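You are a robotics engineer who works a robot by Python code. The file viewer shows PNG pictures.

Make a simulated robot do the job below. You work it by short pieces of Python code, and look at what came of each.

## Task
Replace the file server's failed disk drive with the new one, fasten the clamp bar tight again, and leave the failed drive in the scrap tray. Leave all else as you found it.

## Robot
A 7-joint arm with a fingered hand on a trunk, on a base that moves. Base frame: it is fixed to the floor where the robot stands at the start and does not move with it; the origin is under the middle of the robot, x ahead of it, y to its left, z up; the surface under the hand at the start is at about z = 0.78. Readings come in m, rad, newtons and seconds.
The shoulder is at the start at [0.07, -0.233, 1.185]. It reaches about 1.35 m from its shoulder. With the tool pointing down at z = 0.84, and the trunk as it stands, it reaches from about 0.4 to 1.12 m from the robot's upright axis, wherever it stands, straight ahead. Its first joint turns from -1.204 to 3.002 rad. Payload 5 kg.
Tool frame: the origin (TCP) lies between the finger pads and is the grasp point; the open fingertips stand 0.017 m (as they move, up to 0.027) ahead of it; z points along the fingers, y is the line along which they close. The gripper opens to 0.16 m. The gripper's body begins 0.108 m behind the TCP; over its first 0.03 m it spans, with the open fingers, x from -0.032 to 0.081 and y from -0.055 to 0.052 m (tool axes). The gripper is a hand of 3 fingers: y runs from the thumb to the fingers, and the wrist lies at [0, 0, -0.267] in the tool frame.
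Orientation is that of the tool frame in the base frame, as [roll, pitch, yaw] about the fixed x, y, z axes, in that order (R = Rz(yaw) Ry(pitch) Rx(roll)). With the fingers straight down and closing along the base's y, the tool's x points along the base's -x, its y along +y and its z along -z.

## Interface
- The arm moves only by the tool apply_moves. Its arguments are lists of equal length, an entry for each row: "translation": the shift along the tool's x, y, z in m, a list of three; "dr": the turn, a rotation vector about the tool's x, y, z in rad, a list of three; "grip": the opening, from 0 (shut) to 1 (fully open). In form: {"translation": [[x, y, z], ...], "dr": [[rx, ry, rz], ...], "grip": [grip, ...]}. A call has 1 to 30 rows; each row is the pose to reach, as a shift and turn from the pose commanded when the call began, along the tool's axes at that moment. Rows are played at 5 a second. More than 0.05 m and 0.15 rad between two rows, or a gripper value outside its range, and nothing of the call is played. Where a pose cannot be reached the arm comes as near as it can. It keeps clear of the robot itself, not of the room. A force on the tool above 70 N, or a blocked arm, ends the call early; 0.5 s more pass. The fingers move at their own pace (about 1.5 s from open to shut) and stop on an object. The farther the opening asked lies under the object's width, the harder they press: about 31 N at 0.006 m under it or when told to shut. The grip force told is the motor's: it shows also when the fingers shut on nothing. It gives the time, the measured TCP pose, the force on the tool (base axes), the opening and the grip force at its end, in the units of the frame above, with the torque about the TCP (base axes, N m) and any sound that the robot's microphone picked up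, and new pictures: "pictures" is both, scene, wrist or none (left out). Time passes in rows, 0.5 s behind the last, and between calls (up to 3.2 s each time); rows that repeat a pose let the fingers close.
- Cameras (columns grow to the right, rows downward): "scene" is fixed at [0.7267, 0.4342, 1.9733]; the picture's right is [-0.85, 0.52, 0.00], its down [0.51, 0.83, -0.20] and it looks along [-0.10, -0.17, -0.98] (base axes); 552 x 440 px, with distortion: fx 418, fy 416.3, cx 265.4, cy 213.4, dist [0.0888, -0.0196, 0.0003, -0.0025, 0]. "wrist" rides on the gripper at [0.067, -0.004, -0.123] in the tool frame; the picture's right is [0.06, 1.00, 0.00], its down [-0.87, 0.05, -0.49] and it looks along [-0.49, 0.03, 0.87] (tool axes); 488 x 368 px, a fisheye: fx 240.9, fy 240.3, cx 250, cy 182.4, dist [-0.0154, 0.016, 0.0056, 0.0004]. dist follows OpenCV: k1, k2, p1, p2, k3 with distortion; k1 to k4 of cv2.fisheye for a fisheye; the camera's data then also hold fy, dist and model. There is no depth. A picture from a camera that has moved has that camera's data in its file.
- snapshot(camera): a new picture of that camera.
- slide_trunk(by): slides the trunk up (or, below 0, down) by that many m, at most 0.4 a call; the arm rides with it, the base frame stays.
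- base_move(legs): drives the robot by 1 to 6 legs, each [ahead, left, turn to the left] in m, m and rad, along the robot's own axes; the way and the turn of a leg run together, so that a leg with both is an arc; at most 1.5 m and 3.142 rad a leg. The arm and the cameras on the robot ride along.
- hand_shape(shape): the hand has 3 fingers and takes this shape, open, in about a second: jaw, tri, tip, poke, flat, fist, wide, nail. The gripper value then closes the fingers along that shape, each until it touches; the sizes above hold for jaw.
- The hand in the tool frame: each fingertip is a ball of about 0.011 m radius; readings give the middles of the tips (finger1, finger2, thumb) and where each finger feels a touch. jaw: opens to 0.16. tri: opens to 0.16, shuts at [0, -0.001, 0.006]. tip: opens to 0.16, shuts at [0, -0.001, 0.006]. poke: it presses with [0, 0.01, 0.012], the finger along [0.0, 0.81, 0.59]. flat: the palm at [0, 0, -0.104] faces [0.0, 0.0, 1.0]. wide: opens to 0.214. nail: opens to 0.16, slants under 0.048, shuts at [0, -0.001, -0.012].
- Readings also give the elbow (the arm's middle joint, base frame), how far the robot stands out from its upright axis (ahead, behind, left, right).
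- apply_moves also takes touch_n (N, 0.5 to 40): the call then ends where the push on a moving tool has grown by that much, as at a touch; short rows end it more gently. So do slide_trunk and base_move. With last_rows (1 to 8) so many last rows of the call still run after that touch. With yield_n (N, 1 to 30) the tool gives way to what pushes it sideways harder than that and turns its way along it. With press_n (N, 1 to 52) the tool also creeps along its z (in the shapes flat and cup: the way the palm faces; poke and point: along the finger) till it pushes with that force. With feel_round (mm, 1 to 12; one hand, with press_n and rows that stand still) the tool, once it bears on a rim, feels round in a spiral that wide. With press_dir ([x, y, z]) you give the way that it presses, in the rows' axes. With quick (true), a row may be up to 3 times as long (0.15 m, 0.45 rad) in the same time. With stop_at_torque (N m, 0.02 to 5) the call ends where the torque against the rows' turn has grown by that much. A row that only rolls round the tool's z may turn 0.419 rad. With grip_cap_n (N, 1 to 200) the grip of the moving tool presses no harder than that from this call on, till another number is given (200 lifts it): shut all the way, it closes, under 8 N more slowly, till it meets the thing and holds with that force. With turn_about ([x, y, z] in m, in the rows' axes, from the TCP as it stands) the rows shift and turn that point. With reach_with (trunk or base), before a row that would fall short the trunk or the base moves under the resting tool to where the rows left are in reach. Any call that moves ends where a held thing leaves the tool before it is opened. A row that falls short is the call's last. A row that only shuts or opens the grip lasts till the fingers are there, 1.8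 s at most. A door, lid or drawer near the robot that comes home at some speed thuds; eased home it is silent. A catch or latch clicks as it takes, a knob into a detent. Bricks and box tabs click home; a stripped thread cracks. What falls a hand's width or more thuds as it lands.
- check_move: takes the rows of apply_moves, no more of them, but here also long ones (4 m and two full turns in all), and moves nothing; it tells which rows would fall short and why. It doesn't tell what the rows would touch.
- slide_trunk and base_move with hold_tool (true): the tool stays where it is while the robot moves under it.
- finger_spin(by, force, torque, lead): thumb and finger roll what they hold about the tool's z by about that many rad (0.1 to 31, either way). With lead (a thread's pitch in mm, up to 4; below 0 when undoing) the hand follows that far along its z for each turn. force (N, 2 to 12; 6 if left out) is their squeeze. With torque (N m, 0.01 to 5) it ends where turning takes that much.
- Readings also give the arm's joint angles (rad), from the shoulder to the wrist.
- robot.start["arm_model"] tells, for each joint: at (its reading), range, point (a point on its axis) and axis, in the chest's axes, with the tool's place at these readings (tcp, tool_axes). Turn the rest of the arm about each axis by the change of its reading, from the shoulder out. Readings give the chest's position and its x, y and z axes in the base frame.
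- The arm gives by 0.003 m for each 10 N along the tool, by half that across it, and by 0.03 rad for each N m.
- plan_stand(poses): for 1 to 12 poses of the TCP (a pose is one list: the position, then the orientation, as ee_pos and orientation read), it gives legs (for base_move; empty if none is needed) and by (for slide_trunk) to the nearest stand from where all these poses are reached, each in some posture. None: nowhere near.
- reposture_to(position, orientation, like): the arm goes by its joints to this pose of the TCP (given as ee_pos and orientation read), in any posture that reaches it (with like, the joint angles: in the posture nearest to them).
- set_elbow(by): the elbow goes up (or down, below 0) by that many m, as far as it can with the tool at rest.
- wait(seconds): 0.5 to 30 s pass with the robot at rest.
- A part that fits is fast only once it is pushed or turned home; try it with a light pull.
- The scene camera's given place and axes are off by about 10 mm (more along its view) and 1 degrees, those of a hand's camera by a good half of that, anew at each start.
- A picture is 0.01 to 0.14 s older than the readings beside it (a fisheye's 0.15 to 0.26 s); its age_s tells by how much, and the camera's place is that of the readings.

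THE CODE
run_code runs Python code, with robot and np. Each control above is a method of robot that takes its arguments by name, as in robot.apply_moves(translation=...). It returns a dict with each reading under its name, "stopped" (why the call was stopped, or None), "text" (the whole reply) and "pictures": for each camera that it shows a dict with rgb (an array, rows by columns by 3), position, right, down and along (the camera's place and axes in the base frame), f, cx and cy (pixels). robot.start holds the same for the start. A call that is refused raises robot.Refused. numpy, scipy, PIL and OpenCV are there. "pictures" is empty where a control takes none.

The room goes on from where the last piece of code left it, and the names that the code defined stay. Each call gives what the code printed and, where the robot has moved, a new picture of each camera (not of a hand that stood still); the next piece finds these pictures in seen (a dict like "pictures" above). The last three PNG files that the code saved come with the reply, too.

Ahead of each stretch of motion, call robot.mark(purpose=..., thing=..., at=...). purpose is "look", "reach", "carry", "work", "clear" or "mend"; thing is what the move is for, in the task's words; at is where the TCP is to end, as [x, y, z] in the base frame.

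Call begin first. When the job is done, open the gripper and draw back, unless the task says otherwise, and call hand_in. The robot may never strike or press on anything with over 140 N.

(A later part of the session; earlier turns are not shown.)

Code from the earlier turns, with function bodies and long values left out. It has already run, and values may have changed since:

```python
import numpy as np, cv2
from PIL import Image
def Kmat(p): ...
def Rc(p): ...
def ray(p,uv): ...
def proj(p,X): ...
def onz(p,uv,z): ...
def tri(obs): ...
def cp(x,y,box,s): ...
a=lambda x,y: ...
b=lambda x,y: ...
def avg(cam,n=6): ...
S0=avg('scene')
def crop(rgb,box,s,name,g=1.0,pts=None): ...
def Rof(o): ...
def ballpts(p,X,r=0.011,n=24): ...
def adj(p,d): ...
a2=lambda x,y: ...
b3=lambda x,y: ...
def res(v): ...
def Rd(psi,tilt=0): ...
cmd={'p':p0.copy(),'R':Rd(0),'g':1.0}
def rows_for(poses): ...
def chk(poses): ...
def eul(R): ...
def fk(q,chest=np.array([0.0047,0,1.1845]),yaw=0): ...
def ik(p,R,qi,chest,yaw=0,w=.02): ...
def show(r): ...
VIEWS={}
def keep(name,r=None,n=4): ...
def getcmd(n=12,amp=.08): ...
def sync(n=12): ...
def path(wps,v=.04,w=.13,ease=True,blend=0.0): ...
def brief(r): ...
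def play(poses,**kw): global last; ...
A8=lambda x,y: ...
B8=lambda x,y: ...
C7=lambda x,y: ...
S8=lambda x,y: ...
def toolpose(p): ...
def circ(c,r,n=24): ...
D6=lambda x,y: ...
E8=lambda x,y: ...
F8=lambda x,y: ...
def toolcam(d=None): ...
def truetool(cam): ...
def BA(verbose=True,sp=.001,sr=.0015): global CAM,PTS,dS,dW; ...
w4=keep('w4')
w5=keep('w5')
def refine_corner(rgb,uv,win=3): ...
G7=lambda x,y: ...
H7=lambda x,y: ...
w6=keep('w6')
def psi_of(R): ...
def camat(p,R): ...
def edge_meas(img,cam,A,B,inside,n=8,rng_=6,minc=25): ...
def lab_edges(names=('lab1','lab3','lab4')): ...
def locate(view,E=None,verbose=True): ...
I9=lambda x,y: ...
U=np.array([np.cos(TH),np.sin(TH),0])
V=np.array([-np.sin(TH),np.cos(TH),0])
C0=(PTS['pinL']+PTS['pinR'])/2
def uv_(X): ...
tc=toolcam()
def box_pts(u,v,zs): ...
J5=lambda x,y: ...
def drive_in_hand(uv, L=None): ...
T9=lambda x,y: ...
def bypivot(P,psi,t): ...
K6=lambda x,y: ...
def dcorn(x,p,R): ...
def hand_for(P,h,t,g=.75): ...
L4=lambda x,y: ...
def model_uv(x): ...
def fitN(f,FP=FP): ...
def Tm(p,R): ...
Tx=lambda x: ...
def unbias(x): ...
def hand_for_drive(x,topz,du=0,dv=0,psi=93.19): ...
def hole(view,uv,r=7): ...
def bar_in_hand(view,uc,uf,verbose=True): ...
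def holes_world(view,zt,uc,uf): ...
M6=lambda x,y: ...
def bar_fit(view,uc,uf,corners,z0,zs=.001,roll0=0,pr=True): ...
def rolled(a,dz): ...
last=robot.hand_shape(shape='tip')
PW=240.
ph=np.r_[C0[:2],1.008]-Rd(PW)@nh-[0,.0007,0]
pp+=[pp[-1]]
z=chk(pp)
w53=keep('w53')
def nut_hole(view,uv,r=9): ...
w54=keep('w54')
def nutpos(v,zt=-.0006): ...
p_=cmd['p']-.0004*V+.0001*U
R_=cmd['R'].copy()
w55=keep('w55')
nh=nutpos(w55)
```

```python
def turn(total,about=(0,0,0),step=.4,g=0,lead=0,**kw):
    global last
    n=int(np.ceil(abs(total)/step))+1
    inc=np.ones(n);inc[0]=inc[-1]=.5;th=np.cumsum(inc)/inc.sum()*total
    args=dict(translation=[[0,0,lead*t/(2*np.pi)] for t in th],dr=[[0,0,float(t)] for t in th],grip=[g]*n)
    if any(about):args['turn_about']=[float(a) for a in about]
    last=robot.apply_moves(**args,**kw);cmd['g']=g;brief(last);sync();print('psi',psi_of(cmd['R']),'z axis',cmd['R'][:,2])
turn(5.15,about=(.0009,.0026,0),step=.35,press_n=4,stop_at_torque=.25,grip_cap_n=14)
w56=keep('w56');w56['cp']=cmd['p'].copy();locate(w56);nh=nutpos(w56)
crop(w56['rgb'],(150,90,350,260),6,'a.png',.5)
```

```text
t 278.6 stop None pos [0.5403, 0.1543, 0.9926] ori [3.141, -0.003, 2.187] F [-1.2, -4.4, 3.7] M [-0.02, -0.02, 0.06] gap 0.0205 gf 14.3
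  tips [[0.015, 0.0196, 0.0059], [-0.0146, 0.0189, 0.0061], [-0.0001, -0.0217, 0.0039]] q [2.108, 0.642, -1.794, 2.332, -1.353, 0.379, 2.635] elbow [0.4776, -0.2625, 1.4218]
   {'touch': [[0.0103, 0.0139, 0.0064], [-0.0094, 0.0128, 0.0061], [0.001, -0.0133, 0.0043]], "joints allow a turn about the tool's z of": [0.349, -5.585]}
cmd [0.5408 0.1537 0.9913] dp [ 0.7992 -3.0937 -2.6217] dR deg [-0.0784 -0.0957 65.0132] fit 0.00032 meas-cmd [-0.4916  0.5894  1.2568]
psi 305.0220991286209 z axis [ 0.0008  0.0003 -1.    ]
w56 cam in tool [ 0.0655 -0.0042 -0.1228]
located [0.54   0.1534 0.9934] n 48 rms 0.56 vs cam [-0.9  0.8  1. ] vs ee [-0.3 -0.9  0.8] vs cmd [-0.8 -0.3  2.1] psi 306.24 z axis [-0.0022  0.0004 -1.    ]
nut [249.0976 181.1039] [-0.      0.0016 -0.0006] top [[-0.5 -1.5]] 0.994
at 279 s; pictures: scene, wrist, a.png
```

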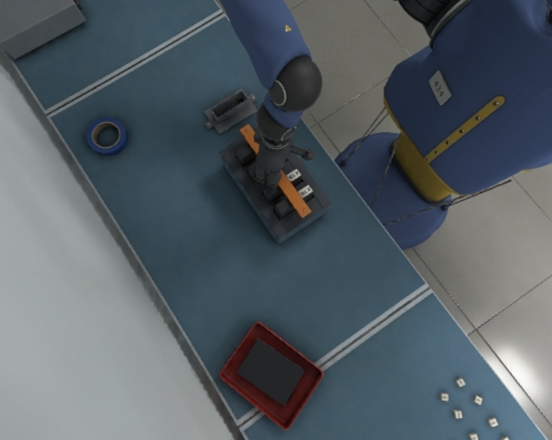

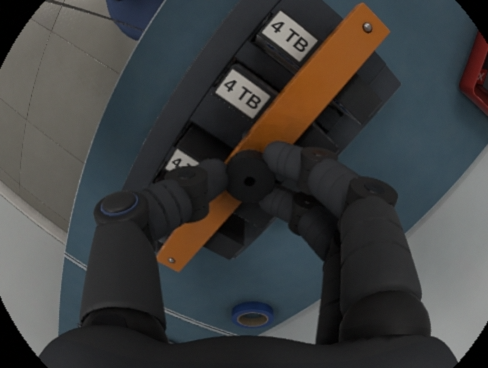

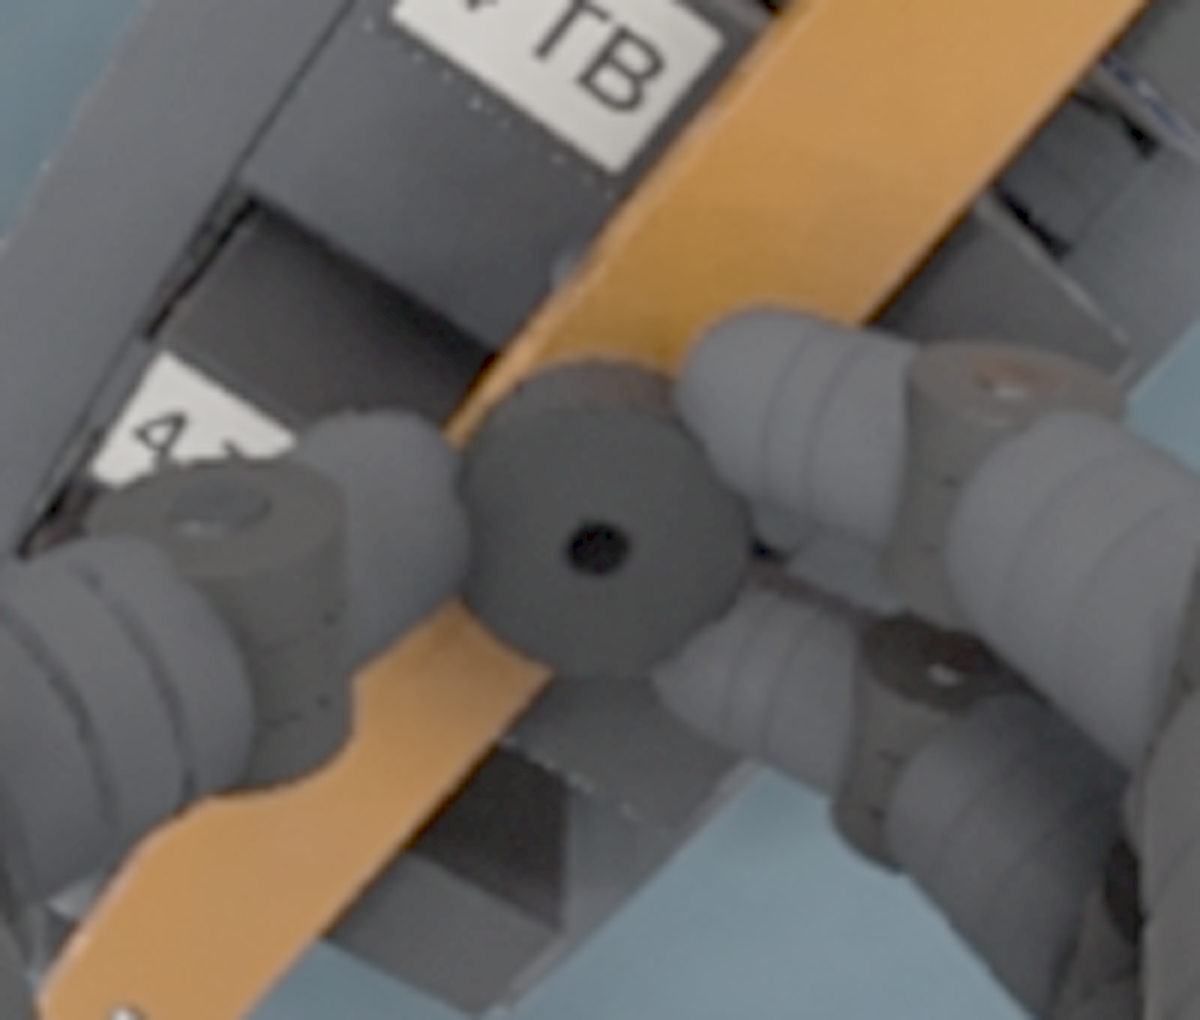

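```python
AXC=np.array([.5420,.1552])
def rewind(z,psi_to=246.,cap=14):
    """open, centre on the stud, turn back, and close again"""
    global last
    ps=psi_of(cmd['R']);p=np.r_[AXC,z];R=Rd(ps)
    play([(cmd['p'],cmd['R'],.22),(p,R,.24)])
    back=np.radians((psi_to-ps)%360)
    n=int(np.ceil(back/.41))+1;inc=np.ones(n);inc[0]=inc[-1]=.5;th=-np.cumsum(inc)/inc.sum()*back
    last=robot.apply_moves(translation=[[0,0,0]]*(n+3),dr=[[0,0,float(t)] for t in th]+[[0,0,float(th[-1])]]*3,grip=[.24]*n+[0,0,0],grip_cap_n=cap)
    cmd['g']=0;cmd['R']=Rd(psi_to);brief(last);sync()
    return last
rewind(.9935)
assert last['stopped'] is None and all(t is not None for t in last['touch'])
turn(5.3,step=.38,stop_at_torque=.15)
w57=keep('w57');w57['cp']=cmd['p'].copy();locate(w57);nh=nutpos(w57)
```

```text
t 281.1 stop None pos [0.5428, 0.1555, 0.9933] ori [3.141, -0.003, 2.187] F [0.2, -0.5, -0.8] M [-0.01, -0.04, -0.03] gap 0.039 gf 0.0
  tips [[0.0149, 0.0292, 0.0063], [-0.0147, 0.0306, 0.0056], [0.0002, -0.0311, 0.0052]] q [2.129, 0.637, -1.819, 2.33, -1.33, 0.382, 2.637] elbow [0.4738, -0.2651, 1.4298]
   {"joints allow a turn about the tool's z of": [0.349, -5.585]}
t 286.3 stop None pos [0.5415, 0.1547, 0.9928] ori [3.139, -0.004, 1.151] F [0.9, -0.5, 0.4] M [-0.02, -0.05, 0.02] gap 0.0237 gf 10.3
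  tips [[0.0151, 0.0195, 0.006], [-0.0158, 0.0175, 0.0058], [-0.0004, -0.0249, 0.0039]] q [2.314, 0.581, -2.056, 2.339, -1.117, 0.401, -2.595] elbow [0.4388, -0.2385, 1.5049]
   {'mean force': [0.87, -0.28, 0.01], 'touch': [[0.0084, 0.0125, 0.0064], [-0.0098, 0.0113, 0.0058], [0.0022, -0.0159, 0.0043]], "joints allow a turn about the tool's z of": [5.585, -0.349]}
cmd [0.5425 0.1556 0.9935] dp [ 0.5486  0.4043 -0.0162] dR deg [-0.1247 -0.0029 -0.0743] fit 0.00039 meas-cmd [-1.0486 -0.9043 -0.6838]
t 290.0 stop None pos [0.5419, 0.1549, 0.9925] ori [3.139, -0.002, 2.132] F [2.1, -1.0, 1.0] M [0.01, -0.04, 0.0] gap 0.021 gf 14.1
  tips [[0.015, 0.0179, 0.0058], [-0.0147, 0.0173, 0.0066], [-0.0004, -0.0249, 0.0039]] q [2.21, 0.62, -1.92, 2.334, -1.241, 0.393, 2.698] elbow [0.4587, -0.2542, 1.4608]
   {'touch': [[0.0093, 0.0127, 0.0063], [-0.011, 0.01, 0.0057], [0.0022, -0.0165, 0.0049]], "joints allow a turn about the tool's z of": [0.175, -5.585]}
cmd [0.542  0.1553 0.9938] dp [-0.5024 -0.3096  0.3577] dR deg [-0.071  -0.1796 56.1972] fit 0.00038 meas-cmd [-0.1462 -0.3947 -1.3415]
psi 302.122470687859 z axis [ 0.0051 -0.0008 -1.    ]
w57 cam in tool [ 0.066  -0.0044 -0.1242]
located [0.5421 0.1556 0.9939] n 49 rms 0.44 vs cam [0.3 1.7 0.4] vs ee [0.2 0.7 1.4] vs cmd [0.  0.3 0.1] psi 302.15 z axis [-0.0011  0.0042 -1.    ]
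nut [245.6611 180.8516] [ 0.     -0.0006 -0.0006] top [[-0.1 -0.6]] 0.9945
at 290 s; pictures: scene, wrist
```

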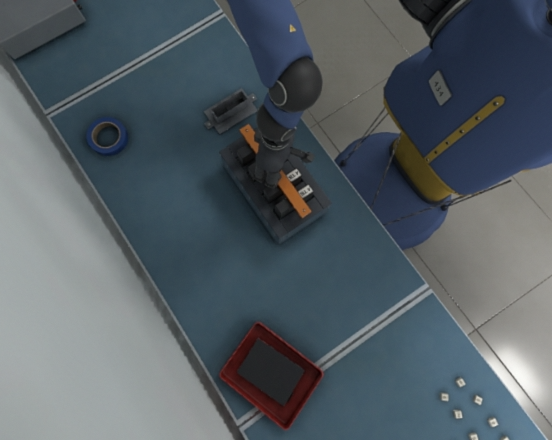

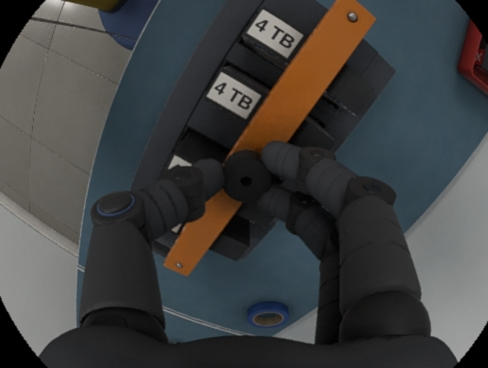

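```python
def nut_h(v):
    h=nut_hole(v,(248,180));c=v['cam'];d=ray(c,h);o=c['position'];t=(C0[:2]-o[:2])@d[:2]/(d[:2]@d[:2]);X=o+t*d
    return X[2].round(4),uv_(X)[0],round(psi_of(v['tR']),1)
rewind(.9925)
w58=keep('w58');w58['cp']=cmd['p'].copy();locate(w58)
for k in('w3','w4','w5','w6','w54','w55','w56','w57','w58'):print(k,nut_h(VIEWS[k]))
```

```text
t 291.6 stop None pos [0.5426, 0.1554, 0.992] ori [3.141, -0.005, 2.135] F [-0.1, 0.1, 0.0] M [0.02, 0.0, 0.04] gap 0.0369 gf 0.1
  tips [[0.0152, 0.0304, 0.0067], [-0.0156, 0.0284, 0.0065], [0.0004, -0.0314, 0.0054]] q [2.206, 0.62, -1.922, 2.334, -1.241, 0.391, 2.693] elbow [0.4607, -0.2546, 1.4611]
   {"joints allow a turn about the tool's z of": [0.175, -5.585]}
t 297.0 stop None pos [0.5418, 0.1556, 0.9927] ori [-3.132, 0.002, 1.15] F [-1.5, 1.2, 0.0] M [-0.06, 0.01, -0.02] gap 0.0212 gf 12.4
  tips [[0.0153, 0.0192, 0.0061], [-0.0152, 0.019, 0.0065], [-0.0004, -0.0248, 0.0054]] q [2.309, 0.579, -2.058, 2.332, -1.117, 0.41, -2.601] elbow [0.4417, -0.2351, 1.504]
   {'mean force': [-0.41, 1.1, 0.0], 'touch': [[0.0101, 0.0122, 0.0061], [-0.012, 0.0117, 0.007], [-0.0008, -0.0159, 0.0053]], "joints allow a turn about the tool's z of": [5.585, -0.349]}
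cmd [0.5419 0.1554 0.9922] dp [-0.1278  0.2235 -0.2754] dR deg [0.0327 0.471  0.1355] fit 0.00038 meas-cmd [-0.0722  0.1765  0.4754]
w58 cam in tool [ 0.0669 -0.0053 -0.1231]
located [0.5418 0.1561 0.9935] n 72 rms 0.36 vs cam [1.3 0.1 0.7] vs ee [0.  0.5 0.8] vs cmd [-0.1  0.7  1.3] psi 245.93 z axis [-0.0104  0.0024 -0.9999]
w3 (np.float64(0.9919), array([-0.3, -0. ]), np.float64(93.2))
w4 (np.float64(0.9915), array([-0.2, -0. ]), np.float64(93.2))
w5 (np.float64(0.9946), array([ 0.2, -0.1]), np.float64(248.2))
w6 (np.float64(1.0013), array([ 0.4, -0.2]), np.float64(249.0))
w54 (np.float64(0.9989), array([ 0.2, -0.1]), np.float64(239.9))
w55 (np.float64(0.9957), array([ 0.1, -0.1]), np.float64(239.9))
w56 (np.float64(0.9957), array([-1. , -0.7]), np.float64(306.2))
w57 (np.float64(0.9953), array([-0.4, -0.2]), np.float64(302.2))
w58 (np.float64(0.9949), array([ 0.2, -0.1]), np.float64(245.9))
at 297 s; pictures: scene, wrist
```

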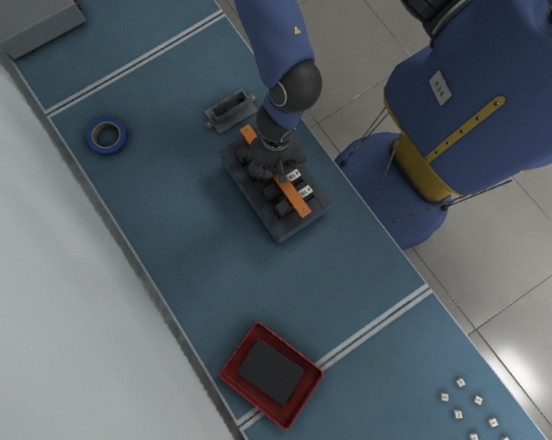

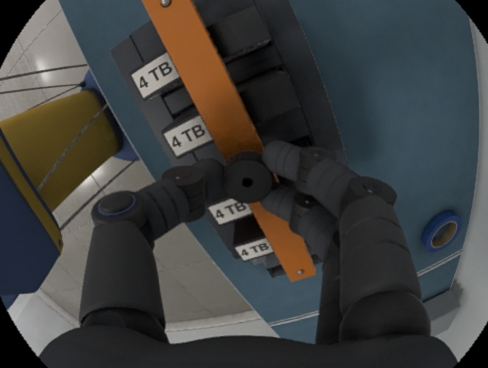

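```python
turn(5.3,step=.38,stop_at_torque=.15)
if last['stopped'] is None:
    rewind(.9915)
    w59=keep('w59');w59['cp']=cmd['p'].copy();locate(w59);print(nut_h(w59))
    assert last['stopped'] is None and all(t is not None for t in last['touch'])
    turn(5.3,step=.3,stop_at_torque=.15)
```

```text
t 300.6 stop None pos [0.5416, 0.1554, 0.9922] ori [-3.141, -0.007, 2.132] F [-1.7, 1.2, 0.3] M [0.02, 0.02, 0.04] gap 0.0201 gf 14.0
  tips [[0.0149, 0.0184, 0.0061], [-0.0145, 0.0193, 0.0077], [-0.0004, -0.0248, 0.0054]] q [2.208, 0.62, -1.923, 2.332, -1.237, 0.393, 2.695] elbow [0.4612, -0.2574, 1.4598]
   {'touch': [[0.012, 0.0113, 0.0057], [-0.0121, 0.0122, 0.0075], [-0.0013, -0.0161, 0.005]], "joints allow a turn about the tool's z of": [0.349, -5.585]}
cmd [0.5418 0.1552 0.9926] dp [-0.0824 -0.2291  0.4147] dR deg [ 0.3846 -0.2154 56.2416] fit 0.00039 meas-cmd [-0.1898  0.2056 -0.4393]
psi 302.3780197790075 z axis [-0.0049  0.0009 -1.    ]
t 302.4 stop None pos [0.5421, 0.1553, 0.9924] ori [3.138, -0.001, 2.136] F [0.1, -0.1, -0.3] M [-0.05, 0.02, 0.0] gap 0.0373 gf 0.1
  tips [[0.0149, 0.0299, 0.0066], [-0.0147, 0.0302, 0.0058], [0.0004, -0.0308, 0.0053]] q [2.21, 0.616, -1.923, 2.335, -1.241, 0.387, 2.693] elbow [0.4616, -0.2544, 1.4626]
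   {"joints allow a turn about the tool's z of": [0.175, -5.585]}
t 307.4 stop None pos [0.5428, 0.157, 0.9906] ori [-3.139, 0.001, 1.148] F [0.5, 1.2, 0.2] M [-0.01, -0.05, -0.01] gap 0.0213 gf 9.9
  tips [[0.015, 0.0169, 0.0055], [-0.015, 0.0202, 0.0061], [0.0003, -0.0252, 0.0052]] q [2.318, 0.576, -2.068, 2.335, -1.108, 0.405, -2.595] elbow [0.4396, -0.2357, 1.5051]
   {'mean force': [0.34, 0.54, 0.34], 'touch': [[0.01, 0.0099, 0.0057], [-0.0085, 0.0124, 0.0063], [-0.0015, -0.0156, 0.0044]], "joints allow a turn about the tool's z of": [5.585, -0.349]}
cmd [0.5422 0.1553 0.9912] dp [ 0.232   0.0506 -0.3296] dR deg [-0.0671  0.0662  0.1338] fit 0.00034 meas-cmd [ 0.568   1.7494 -0.5704]
w59 cam in tool [ 0.0654 -0.005  -0.1235]
located [0.5425 0.1561 0.9916] n 72 rms 0.38 vs cam [ 1.1 -0.1  0.7] vs ee [-0.3 -0.9  1. ] vs cmd [0.2 0.8 0.4] psi 245.85 z axis [-0.0028  0.0026 -1.    ]
(np.float64(0.9941), array([ 0.2, -0.1]), np.float64(245.9))
t 311.6 stop None pos [0.5425, 0.1564, 0.9913] ori [-3.141, 0.003, 2.131] F [-2.9, -2.1, -0.4] M [-0.03, 0.0, 0.02] gap 0.0208 gf 13.9
  tips [[0.0147, 0.0158, 0.0061], [-0.0157, 0.0177, 0.0057], [-0.0001, -0.0243, 0.0048]] q [2.203, 0.614, -1.923, 2.335, -1.241, 0.384, 2.702] elbow [0.4621, -0.2539, 1.4611]
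   {'touch': [[0.0104, 0.0098, 0.0066], [-0.0089, 0.0132, 0.0062], [-0.0011, -0.0149, 0.0045]], "joints allow a turn about the tool's z of": [0.175, -5.585]}
cmd [0.5423 0.1556 0.9911] dp [ 0.036   0.3943 -0.0315] dR deg [ 0.1006 -0.1186 56.4344] fit 0.00036 meas-cmd [0.232  0.7551 0.1611]
psi 302.56818910206647 z axis [ 0.0013  0.0008 -1.    ]
at 312 s; pictures: scene, wrist
```

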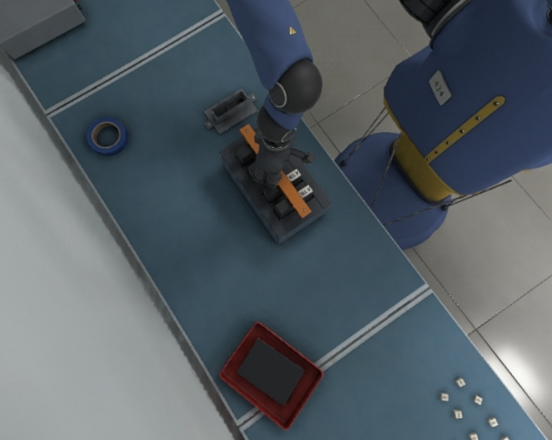

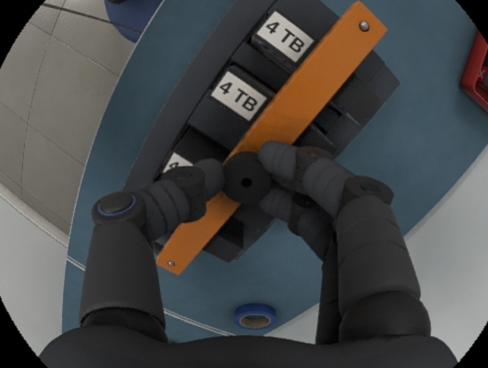

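```python
rewind(.991,cap=16)
w60=keep('w60');w60['cp']=cmd['p'].copy();locate(w60);print(nut_h(w60))
assert last['stopped'] is None and all(t is not None for t in last['touch'])
turn(5.3,step=.19,stop_at_torque=.15)
```

```text
t 313.1 stop None pos [0.5418, 0.1552, 0.9917] ori [-3.141, 0.002, 2.137] F [-0.3, 0.1, 0.0] M [-0.02, 0.0, 0.0] gap 0.0386 gf 0.0
  tips [[0.0152, 0.0289, 0.0058], [-0.0151, 0.03, 0.0067], [0.0002, -0.0305, 0.0047]] q [2.204, 0.616, -1.922, 2.335, -1.243, 0.384, 2.697] elbow [0.4618, -0.2493, 1.4648]
   {"joints allow a turn about the tool's z of": [0.175, -5.585]}
t 318.3 stop None pos [0.5422, 0.1548, 0.9919] ori [-3.139, 0.002, 1.151] F [0.3, 0.3, 0.2] M [-0.03, 0.03, -0.01] gap 0.0226 gf 11.7
  tips [[0.0155, 0.0185, 0.0058], [-0.0146, 0.0168, 0.0042], [0.0001, -0.0239, 0.0039]] q [2.313, 0.578, -2.063, 2.337, -1.115, 0.403, -2.599] elbow [0.44, -0.2347, 1.5071]
   {'mean force': [0.23, 0.3, -0.17], 'touch': [[0.009, 0.013, 0.006], [-0.0099, 0.011, 0.0055], [0.0004, -0.0152, 0.0037]], "joints allow a turn about the tool's z of": [5.585, -0.349]}
cmd [0.5416 0.1547 0.9908] dp [-0.3772 -0.5377 -0.2066] dR deg [-0.0017  0.0949 -0.1172] fit 0.00042 meas-cmd [0.5772 0.1377 1.1066]
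w60 cam in tool [ 0.066  -0.0052 -0.1214]
located [0.5422 0.1552 0.992 ] n 72 rms 0.38 vs cam [1.6 0.8 1.7] vs ee [0.  0.4 0.1] vs cmd [0.6 0.5 1.2] psi 246.13 z axis [-0.0053  0.0001 -1.    ]
(np.float64(0.9928), array([ 0.1, -0.1]), np.float64(246.1))
t 325.0 stop stopped in row 29: the torque grew by the amount asked; the commanded pose is now the measured one pos [0.5421, 0.1549, 0.9913] ori [3.14, -0.006, 2.144] F [-0.6, 0.1, -0.5] M [-0.01, -0.05, 0.19] gap 0.0221 gf 15.9
  tips [[0.0153, 0.0176, 0.0064], [-0.0148, 0.017, 0.0058], [0.0001, -0.0239, 0.0039]] q [2.201, 0.623, -1.92, 2.334, -1.241, 0.387, 2.681] elbow [0.4629, -0.2566, 1.4591]
   {'touch': [[0.009, 0.0133, 0.0058], [-0.0098, 0.011, 0.0057], [0.001, -0.0151, 0.0042]], "joints allow a turn about the tool's z of": [0.349, -5.585], 'stopped in row 29': 'the torque grew by the amount asked; the commanded pose is now the measured one'}
cmd [0.5419 0.1546 0.9903] dp [ 0.2753 -0.0875 -0.4708] dR deg [ 0.4207 -0.2457 56.7511] fit 0.00034 meas-cmd [0.2019 0.3252 0.9775]
psi 302.6349223848487 z axis [-0.0006  0.0068 -1.    ]
at 325 s; pictures: scene, wrist
```

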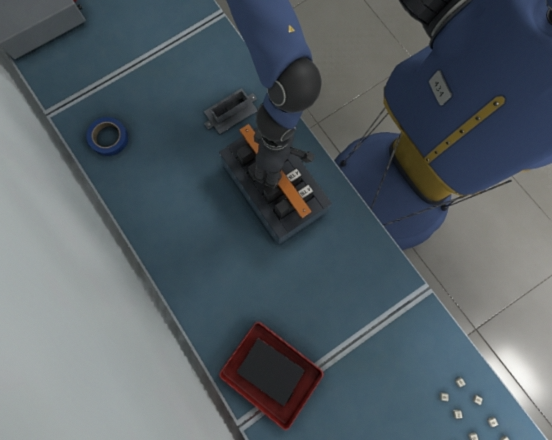

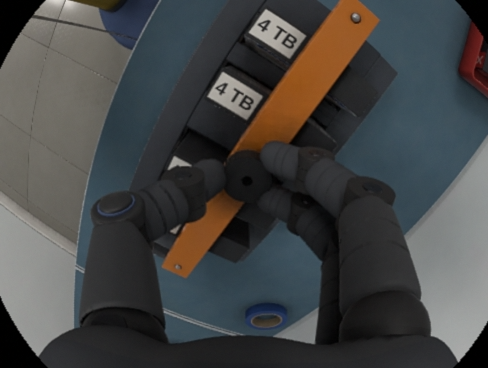

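```python
AXC=np.array([.5421,.1549])
rewind(.991,psi_to=93.,cap=200)
assert last['stopped'] is None and all(t is not None for t in last['touch'])
w61=keep('w61');w61['cp']=cmd['p'].copy();locate(w61);print(nut_h(w61))
turn(1.0,step=.04,stop_at_torque=.45)
```

```text
t 326.6 stop None pos [0.5423, 0.1555, 0.9922] ori [-3.139, 0.003, 2.141] F [0.9, 0.0, 0.4] M [-0.02, 0.03, -0.02] gap 0.0395 gf 0.0
  tips [[0.0147, 0.0294, 0.0059], [-0.0151, 0.0292, 0.0058], [-0.0003, -0.0314, 0.0046]] q [2.204, 0.613, -1.92, 2.332, -1.248, 0.389, 2.69] elbow [0.4638, -0.253, 1.4614]
   {"joints allow a turn about the tool's z of": [0.175, -5.585]}
t 330.5 stop None pos [0.542, 0.1552, 0.9913] ori [3.137, -0.002, -1.52] F [1.6, 0.6, 0.3] M [-0.02, 0.05, -0.07] gap 0.0214 gf 31.0
  tips [[0.0149, 0.0171, 0.006], [-0.0151, 0.0172, 0.0053], [-0.0003, -0.0243, 0.0037]] q [2.255, 0.599, -1.984, 2.334, -1.189, 0.398, 0.07] elbow [0.4554, -0.2412, 1.4813]
   {'mean force': [-0.29, 0.0, 0.22], 'touch': [[0.0099, 0.0109, 0.0058], [-0.0084, 0.0118, 0.0049], [-0.0017, -0.0148, 0.0041]], "joints allow a turn about the tool's z of": [2.967, -2.967]}
cmd [0.5422 0.155  0.9909] dp [ 0.0686  0.111  -0.0917] dR deg [-0.103   0.0991 -0.0142] fit 0.00032 meas-cmd [-0.1686  0.189   0.3917]
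w61 cam in tool [ 0.0661 -0.0026 -0.1205]
located [0.5415 0.1562 0.991 ] n 48 rms 0.3 vs cam [0.9 0.2 2.2] vs ee [-0.5  1.  -0.3] vs cmd [-0.7  1.2  0.1] psi 93.0 z axis [-0.0036 -0.0025 -1.    ]
(np.float64(0.9916), array([-0.2, -0. ]), np.float64(93.0))
t 336.8 stop stopped in row 20: the torque grew by the amount asked; the commanded pose is now the measured one pos [0.5419, 0.1549, 0.9897] ori [3.141, -0.002, -2.196] F [2.5, -1.2, 0.9] M [0.0, 0.01, 0.2] gap 0.0216 gf 31.2
  tips [[0.0153, 0.0162, 0.0051], [-0.0154, 0.0159, 0.0058], [0.0003, -0.0226, 0.0035]] q [2.243, 0.602, -1.97, 2.335, -1.201, 0.394, 0.745] elbow [0.4567, -0.2462, 1.4767]
   {'touch': [[0.0097, 0.0113, 0.0052], [-0.0097, 0.0111, 0.0047], [0.0003, -0.015, 0.0035]], "joints allow a turn about the tool's z of": [2.269, -3.665], 'stopped in row 20': 'the torque grew by the amount asked; the commanded pose is now the measured one'}
cmd [0.5419 0.1549 0.9903] dp [-0.2247 -0.1228 -0.6492] dR deg [  0.0094  -0.0197 -39.2427] fit 0.00048 meas-cmd [-0.0439  0.0119 -0.5591]
psi 53.743139129056786 z axis [-0.0021 -0.0003 -1.    ]
at 337 s; pictures: scene, wrist
```

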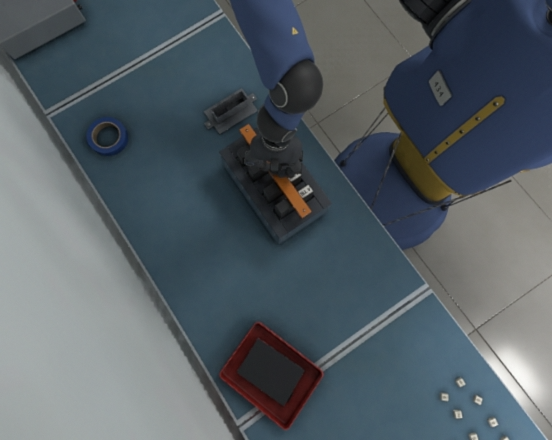

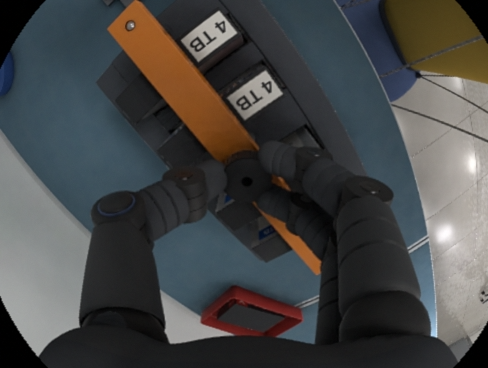

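```python
turn(.56,step=.02,stop_at_torque=.36)
print(last['text'])
```

```text
t 341.4 stop stopped in row 13: the torque grew by the amount asked; the commanded pose is now the measured one pos [0.5418, 0.1546, 0.9897] ori [3.138, -0.001, -2.387] F [-0.2, -0.4, 1.6] M [0.03, 0.02, 0.41] gap 0.0216 gf 31.4
  tips [[0.0148, 0.0151, 0.0049], [-0.0149, 0.0174, 0.0054], [0.0003, -0.0226, 0.0035]] q [2.232, 0.609, -1.957, 2.334, -1.211, 0.393, 0.934] elbow [0.4534, -0.2494, 1.4706]
   {'touch': [[0.01, 0.0109, 0.0052], [-0.0102, 0.0116, 0.0044], [0.0003, -0.0153, 0.0037]], "joints allow a turn about the tool's z of": [1.92, -3.84], 'stopped in row 13': 'the torque grew by the amount asked; the commanded pose is now the measured one'}
cmd [0.5418 0.1544 0.9897] dp [-0.1388 -0.4436 -0.5542] dR deg [ -0.0181   0.0809 -11.3324] fit 0.00036 meas-cmd [-0.0051  0.1554 -0.0048]
psi 42.410819098611476 z axis [-0.0035 -0.     -1.    ]
t: 341.4
ee_pos: [0.5418, 0.1546, 0.9897]
orientation: [3.138, -0.001, -2.387]
force: [-0.2, -0.4, 1.6]
moment: [0.03, 0.02, 0.41]
finger_gap: 0.0216
gripper_force: 31.4
shape: tip
fingertips: [[0.0148, 0.0151, 0.0049], [-0.0149, 0.0174, 0.0054], [0.0003, -0.0226, 0.0035]]
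touch: [[0.01, 0.0109, 0.0052], [-0.0102, 0.0116, 0.0044], [0.0003, -0.0153, 0.0037]]
joint angles: [2.232, 0.609, -1.957, 2.334, -1.211, 0.393, 0.934]
elbow: [0.4534, -0.2494, 1.4706]
joints allow a turn about the tool's z of: [1.92, -3.84]
trunk travel left (down, up): [-0.577, 0.363]
robot x, y, heading: [0.0014, 0.2765, -0.003]
stands out: [0.606, 0.28, 0.28, 0.623]
chest position: [0.0037, 0.2725, 1.1867]
chest axes: [[1.0, -0.0021, -0.0037], [0.0021, 1.0, 0.0035], [0.0037, -0.0035, 1.0]]
stopped in row 13: the torque grew by the amount asked; the commanded pose is now the measured one
at 341 s; pictures: scene, wrist
```

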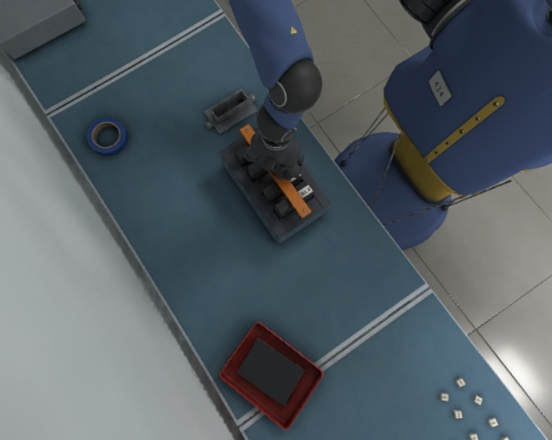

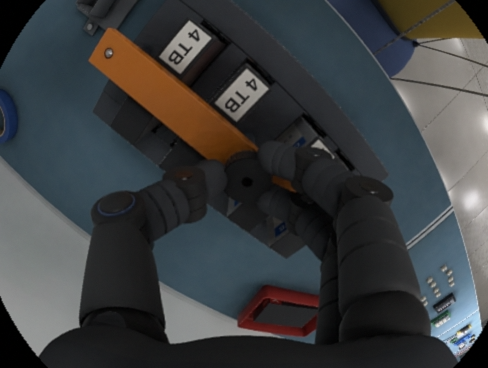

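```python
robot.mark(purpose='clear',thing='thumb nut of the clamp bar',at=[.48,.27,1.12])
p_,R_=cmd['p'].copy(),cmd['R'].copy()
play([(p_,R_,.2),(p_,R_,.3)],grip_cap_n=200)
assert 'touch' not in last
pp=path([(p_+[0,0,.05],R_,.4),([.48,.27,1.12],R_,1.0)],v=.03,blend=.7);pp+=[pp[-1]]
play(pp)
wF=keep('wF');wF['cp']=cmd['p'].copy();locate(wF);SF=avg('scene',5)
crop(SF['rgb'],(190,70,350,260),6,'a.png',.6)
crop(wF['rgb'],(60,0,400,260),4,'b.png',.6)
d=np.abs(cv2.GaussianBlur(SF['rgb'],(3,3),0).astype(int)-cv2.GaussianBlur(S0['rgb'],(3,3),0).astype(int)).max(2)
Image.fromarray(np.hstack([SF['rgb'],np.dstack([np.clip(d*4,0,255).astype(np.uint8)]*3)])).save('c.png')
```

```text
t 343.1 stop None pos [0.5415, 0.1549, 0.9898] ori [3.139, -0.002, -2.403] F [-0.5, 0.1, -0.2] M [0.01, 0.0, 0.0] gap 0.0483 gf 0.0
  tips [[0.0147, 0.0342, 0.0065], [-0.0151, 0.0341, 0.007], [-0.0003, -0.0363, 0.005]] q [2.232, 0.609, -1.957, 2.335, -1.213, 0.393, 0.949] elbow [0.4534, -0.2494, 1.4706]
   {'mean force': [-0.65, -0.07, 0.36], "joints allow a turn about the tool's z of": [1.92, -3.84]}
t 345.4 stop None pos [0.4785, 0.2687, 1.1205] ori [3.139, -0.002, -2.403] F [0.4, 0.4, 0.2] M [0.01, -0.02, 0.02] gap 0.1595 gf 0.0
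  tips [[0.0144, 0.09, 0.0068], [-0.0153, 0.0906, 0.007], [-0.0003, -0.0899, 0.0064]] q [2.379, 0.435, -1.735, 2.288, -1.199, 0.667, 1.176] elbow [0.4345, -0.1603, 1.5649]
   {"joints allow a turn about the tool's z of": [1.745, -4.189]}
wF cam in tool [ 0.0657 -0.0039 -0.123 ]
located [0.4788 0.2697 1.1208] n 72 rms 0.14 vs cam [-0.4  0.   0.4] vs ee [0.3 1.  0.3] vs cmd [-1.2 -0.3  0.8] psi 42.51 z axis [-0.0025 -0.0006 -1.    ]
at 345 s; pictures: scene, wrist, a.png, b.png, c.png
```

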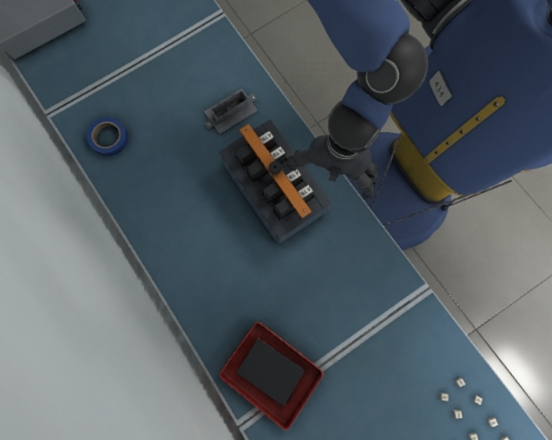

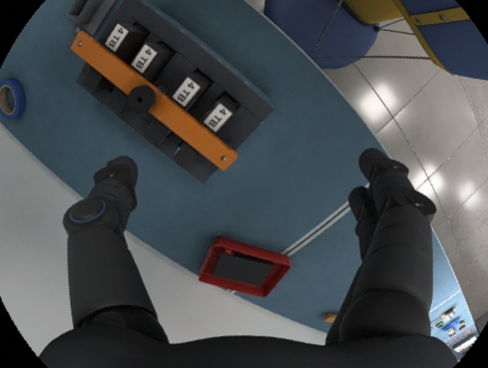

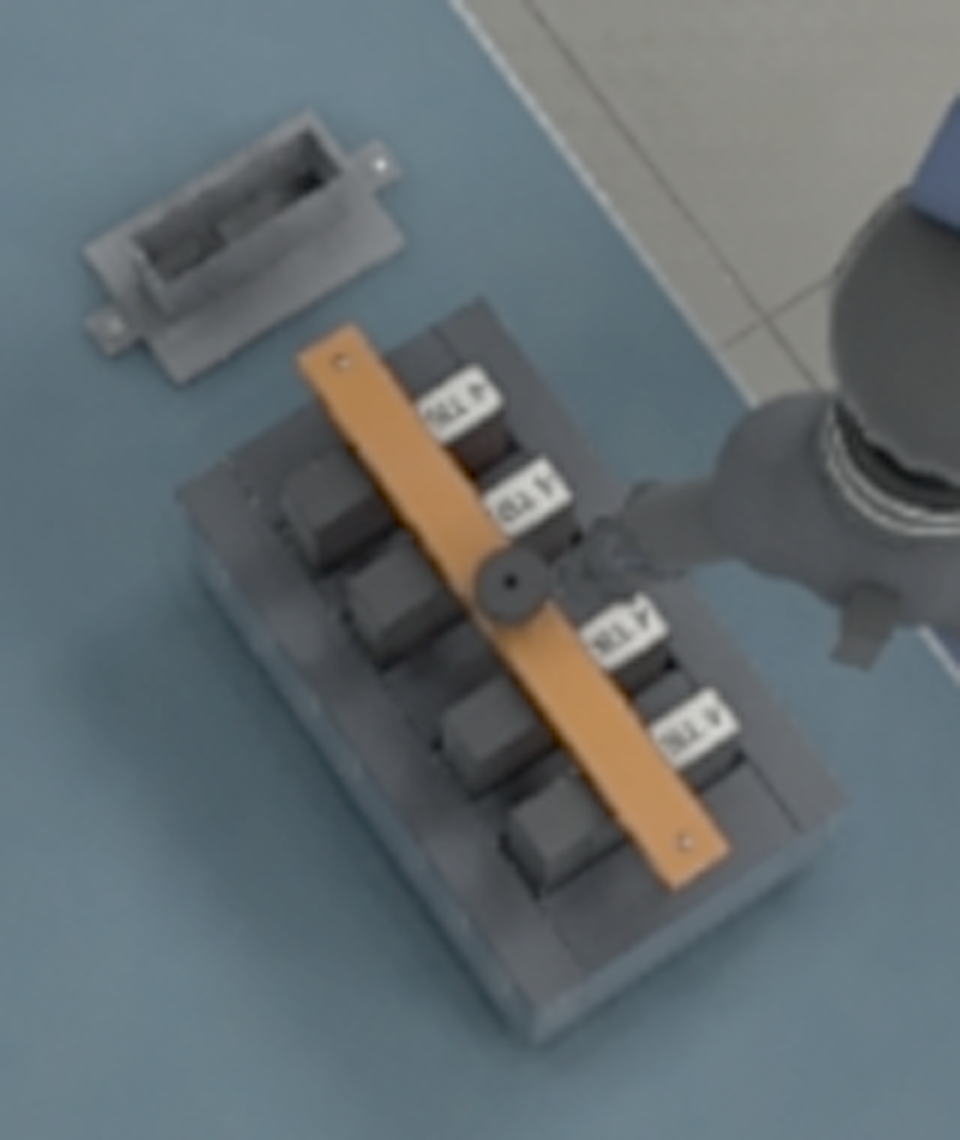

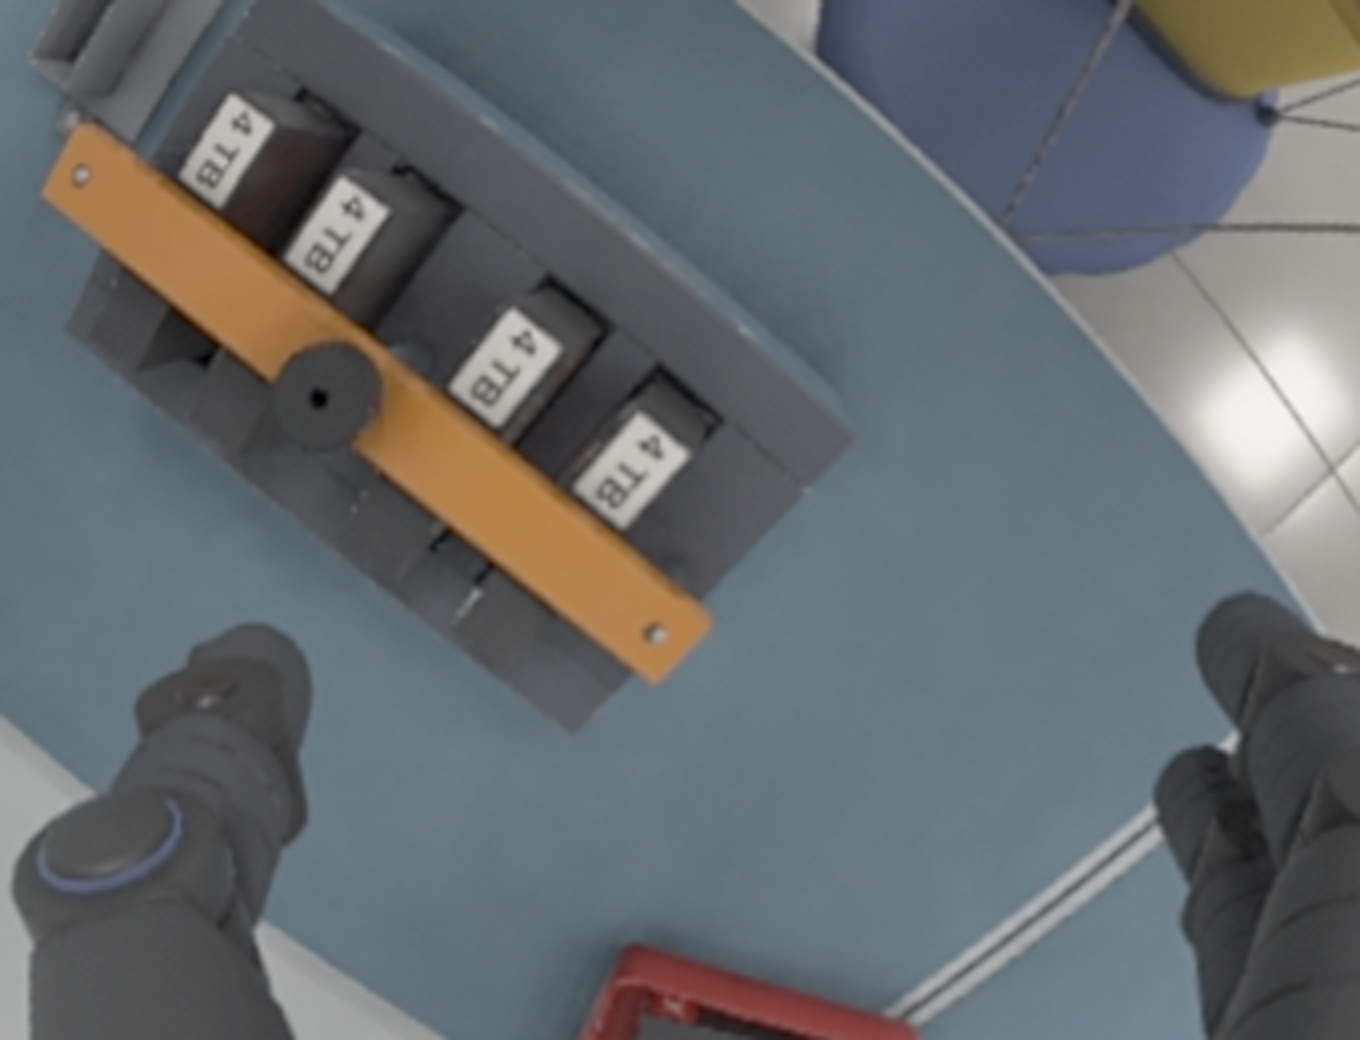

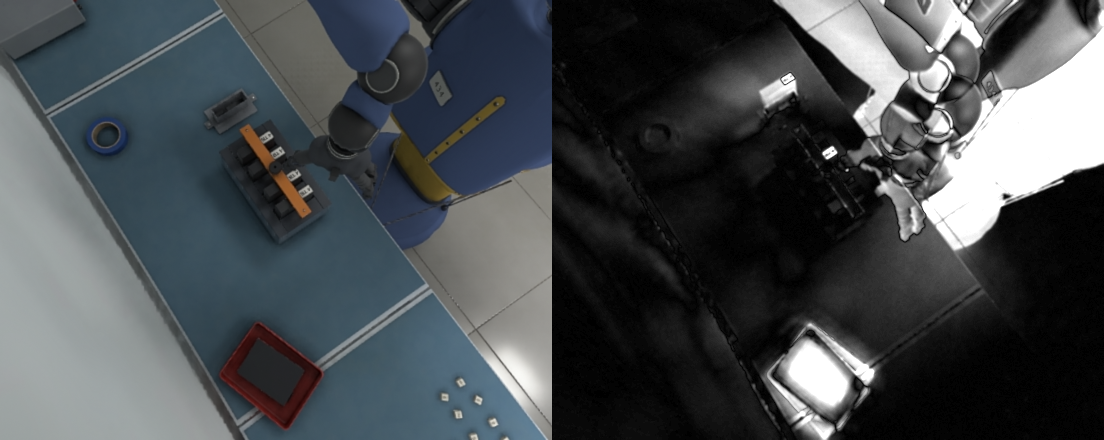

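Request:
hand_in()

```text
Handed in.
```

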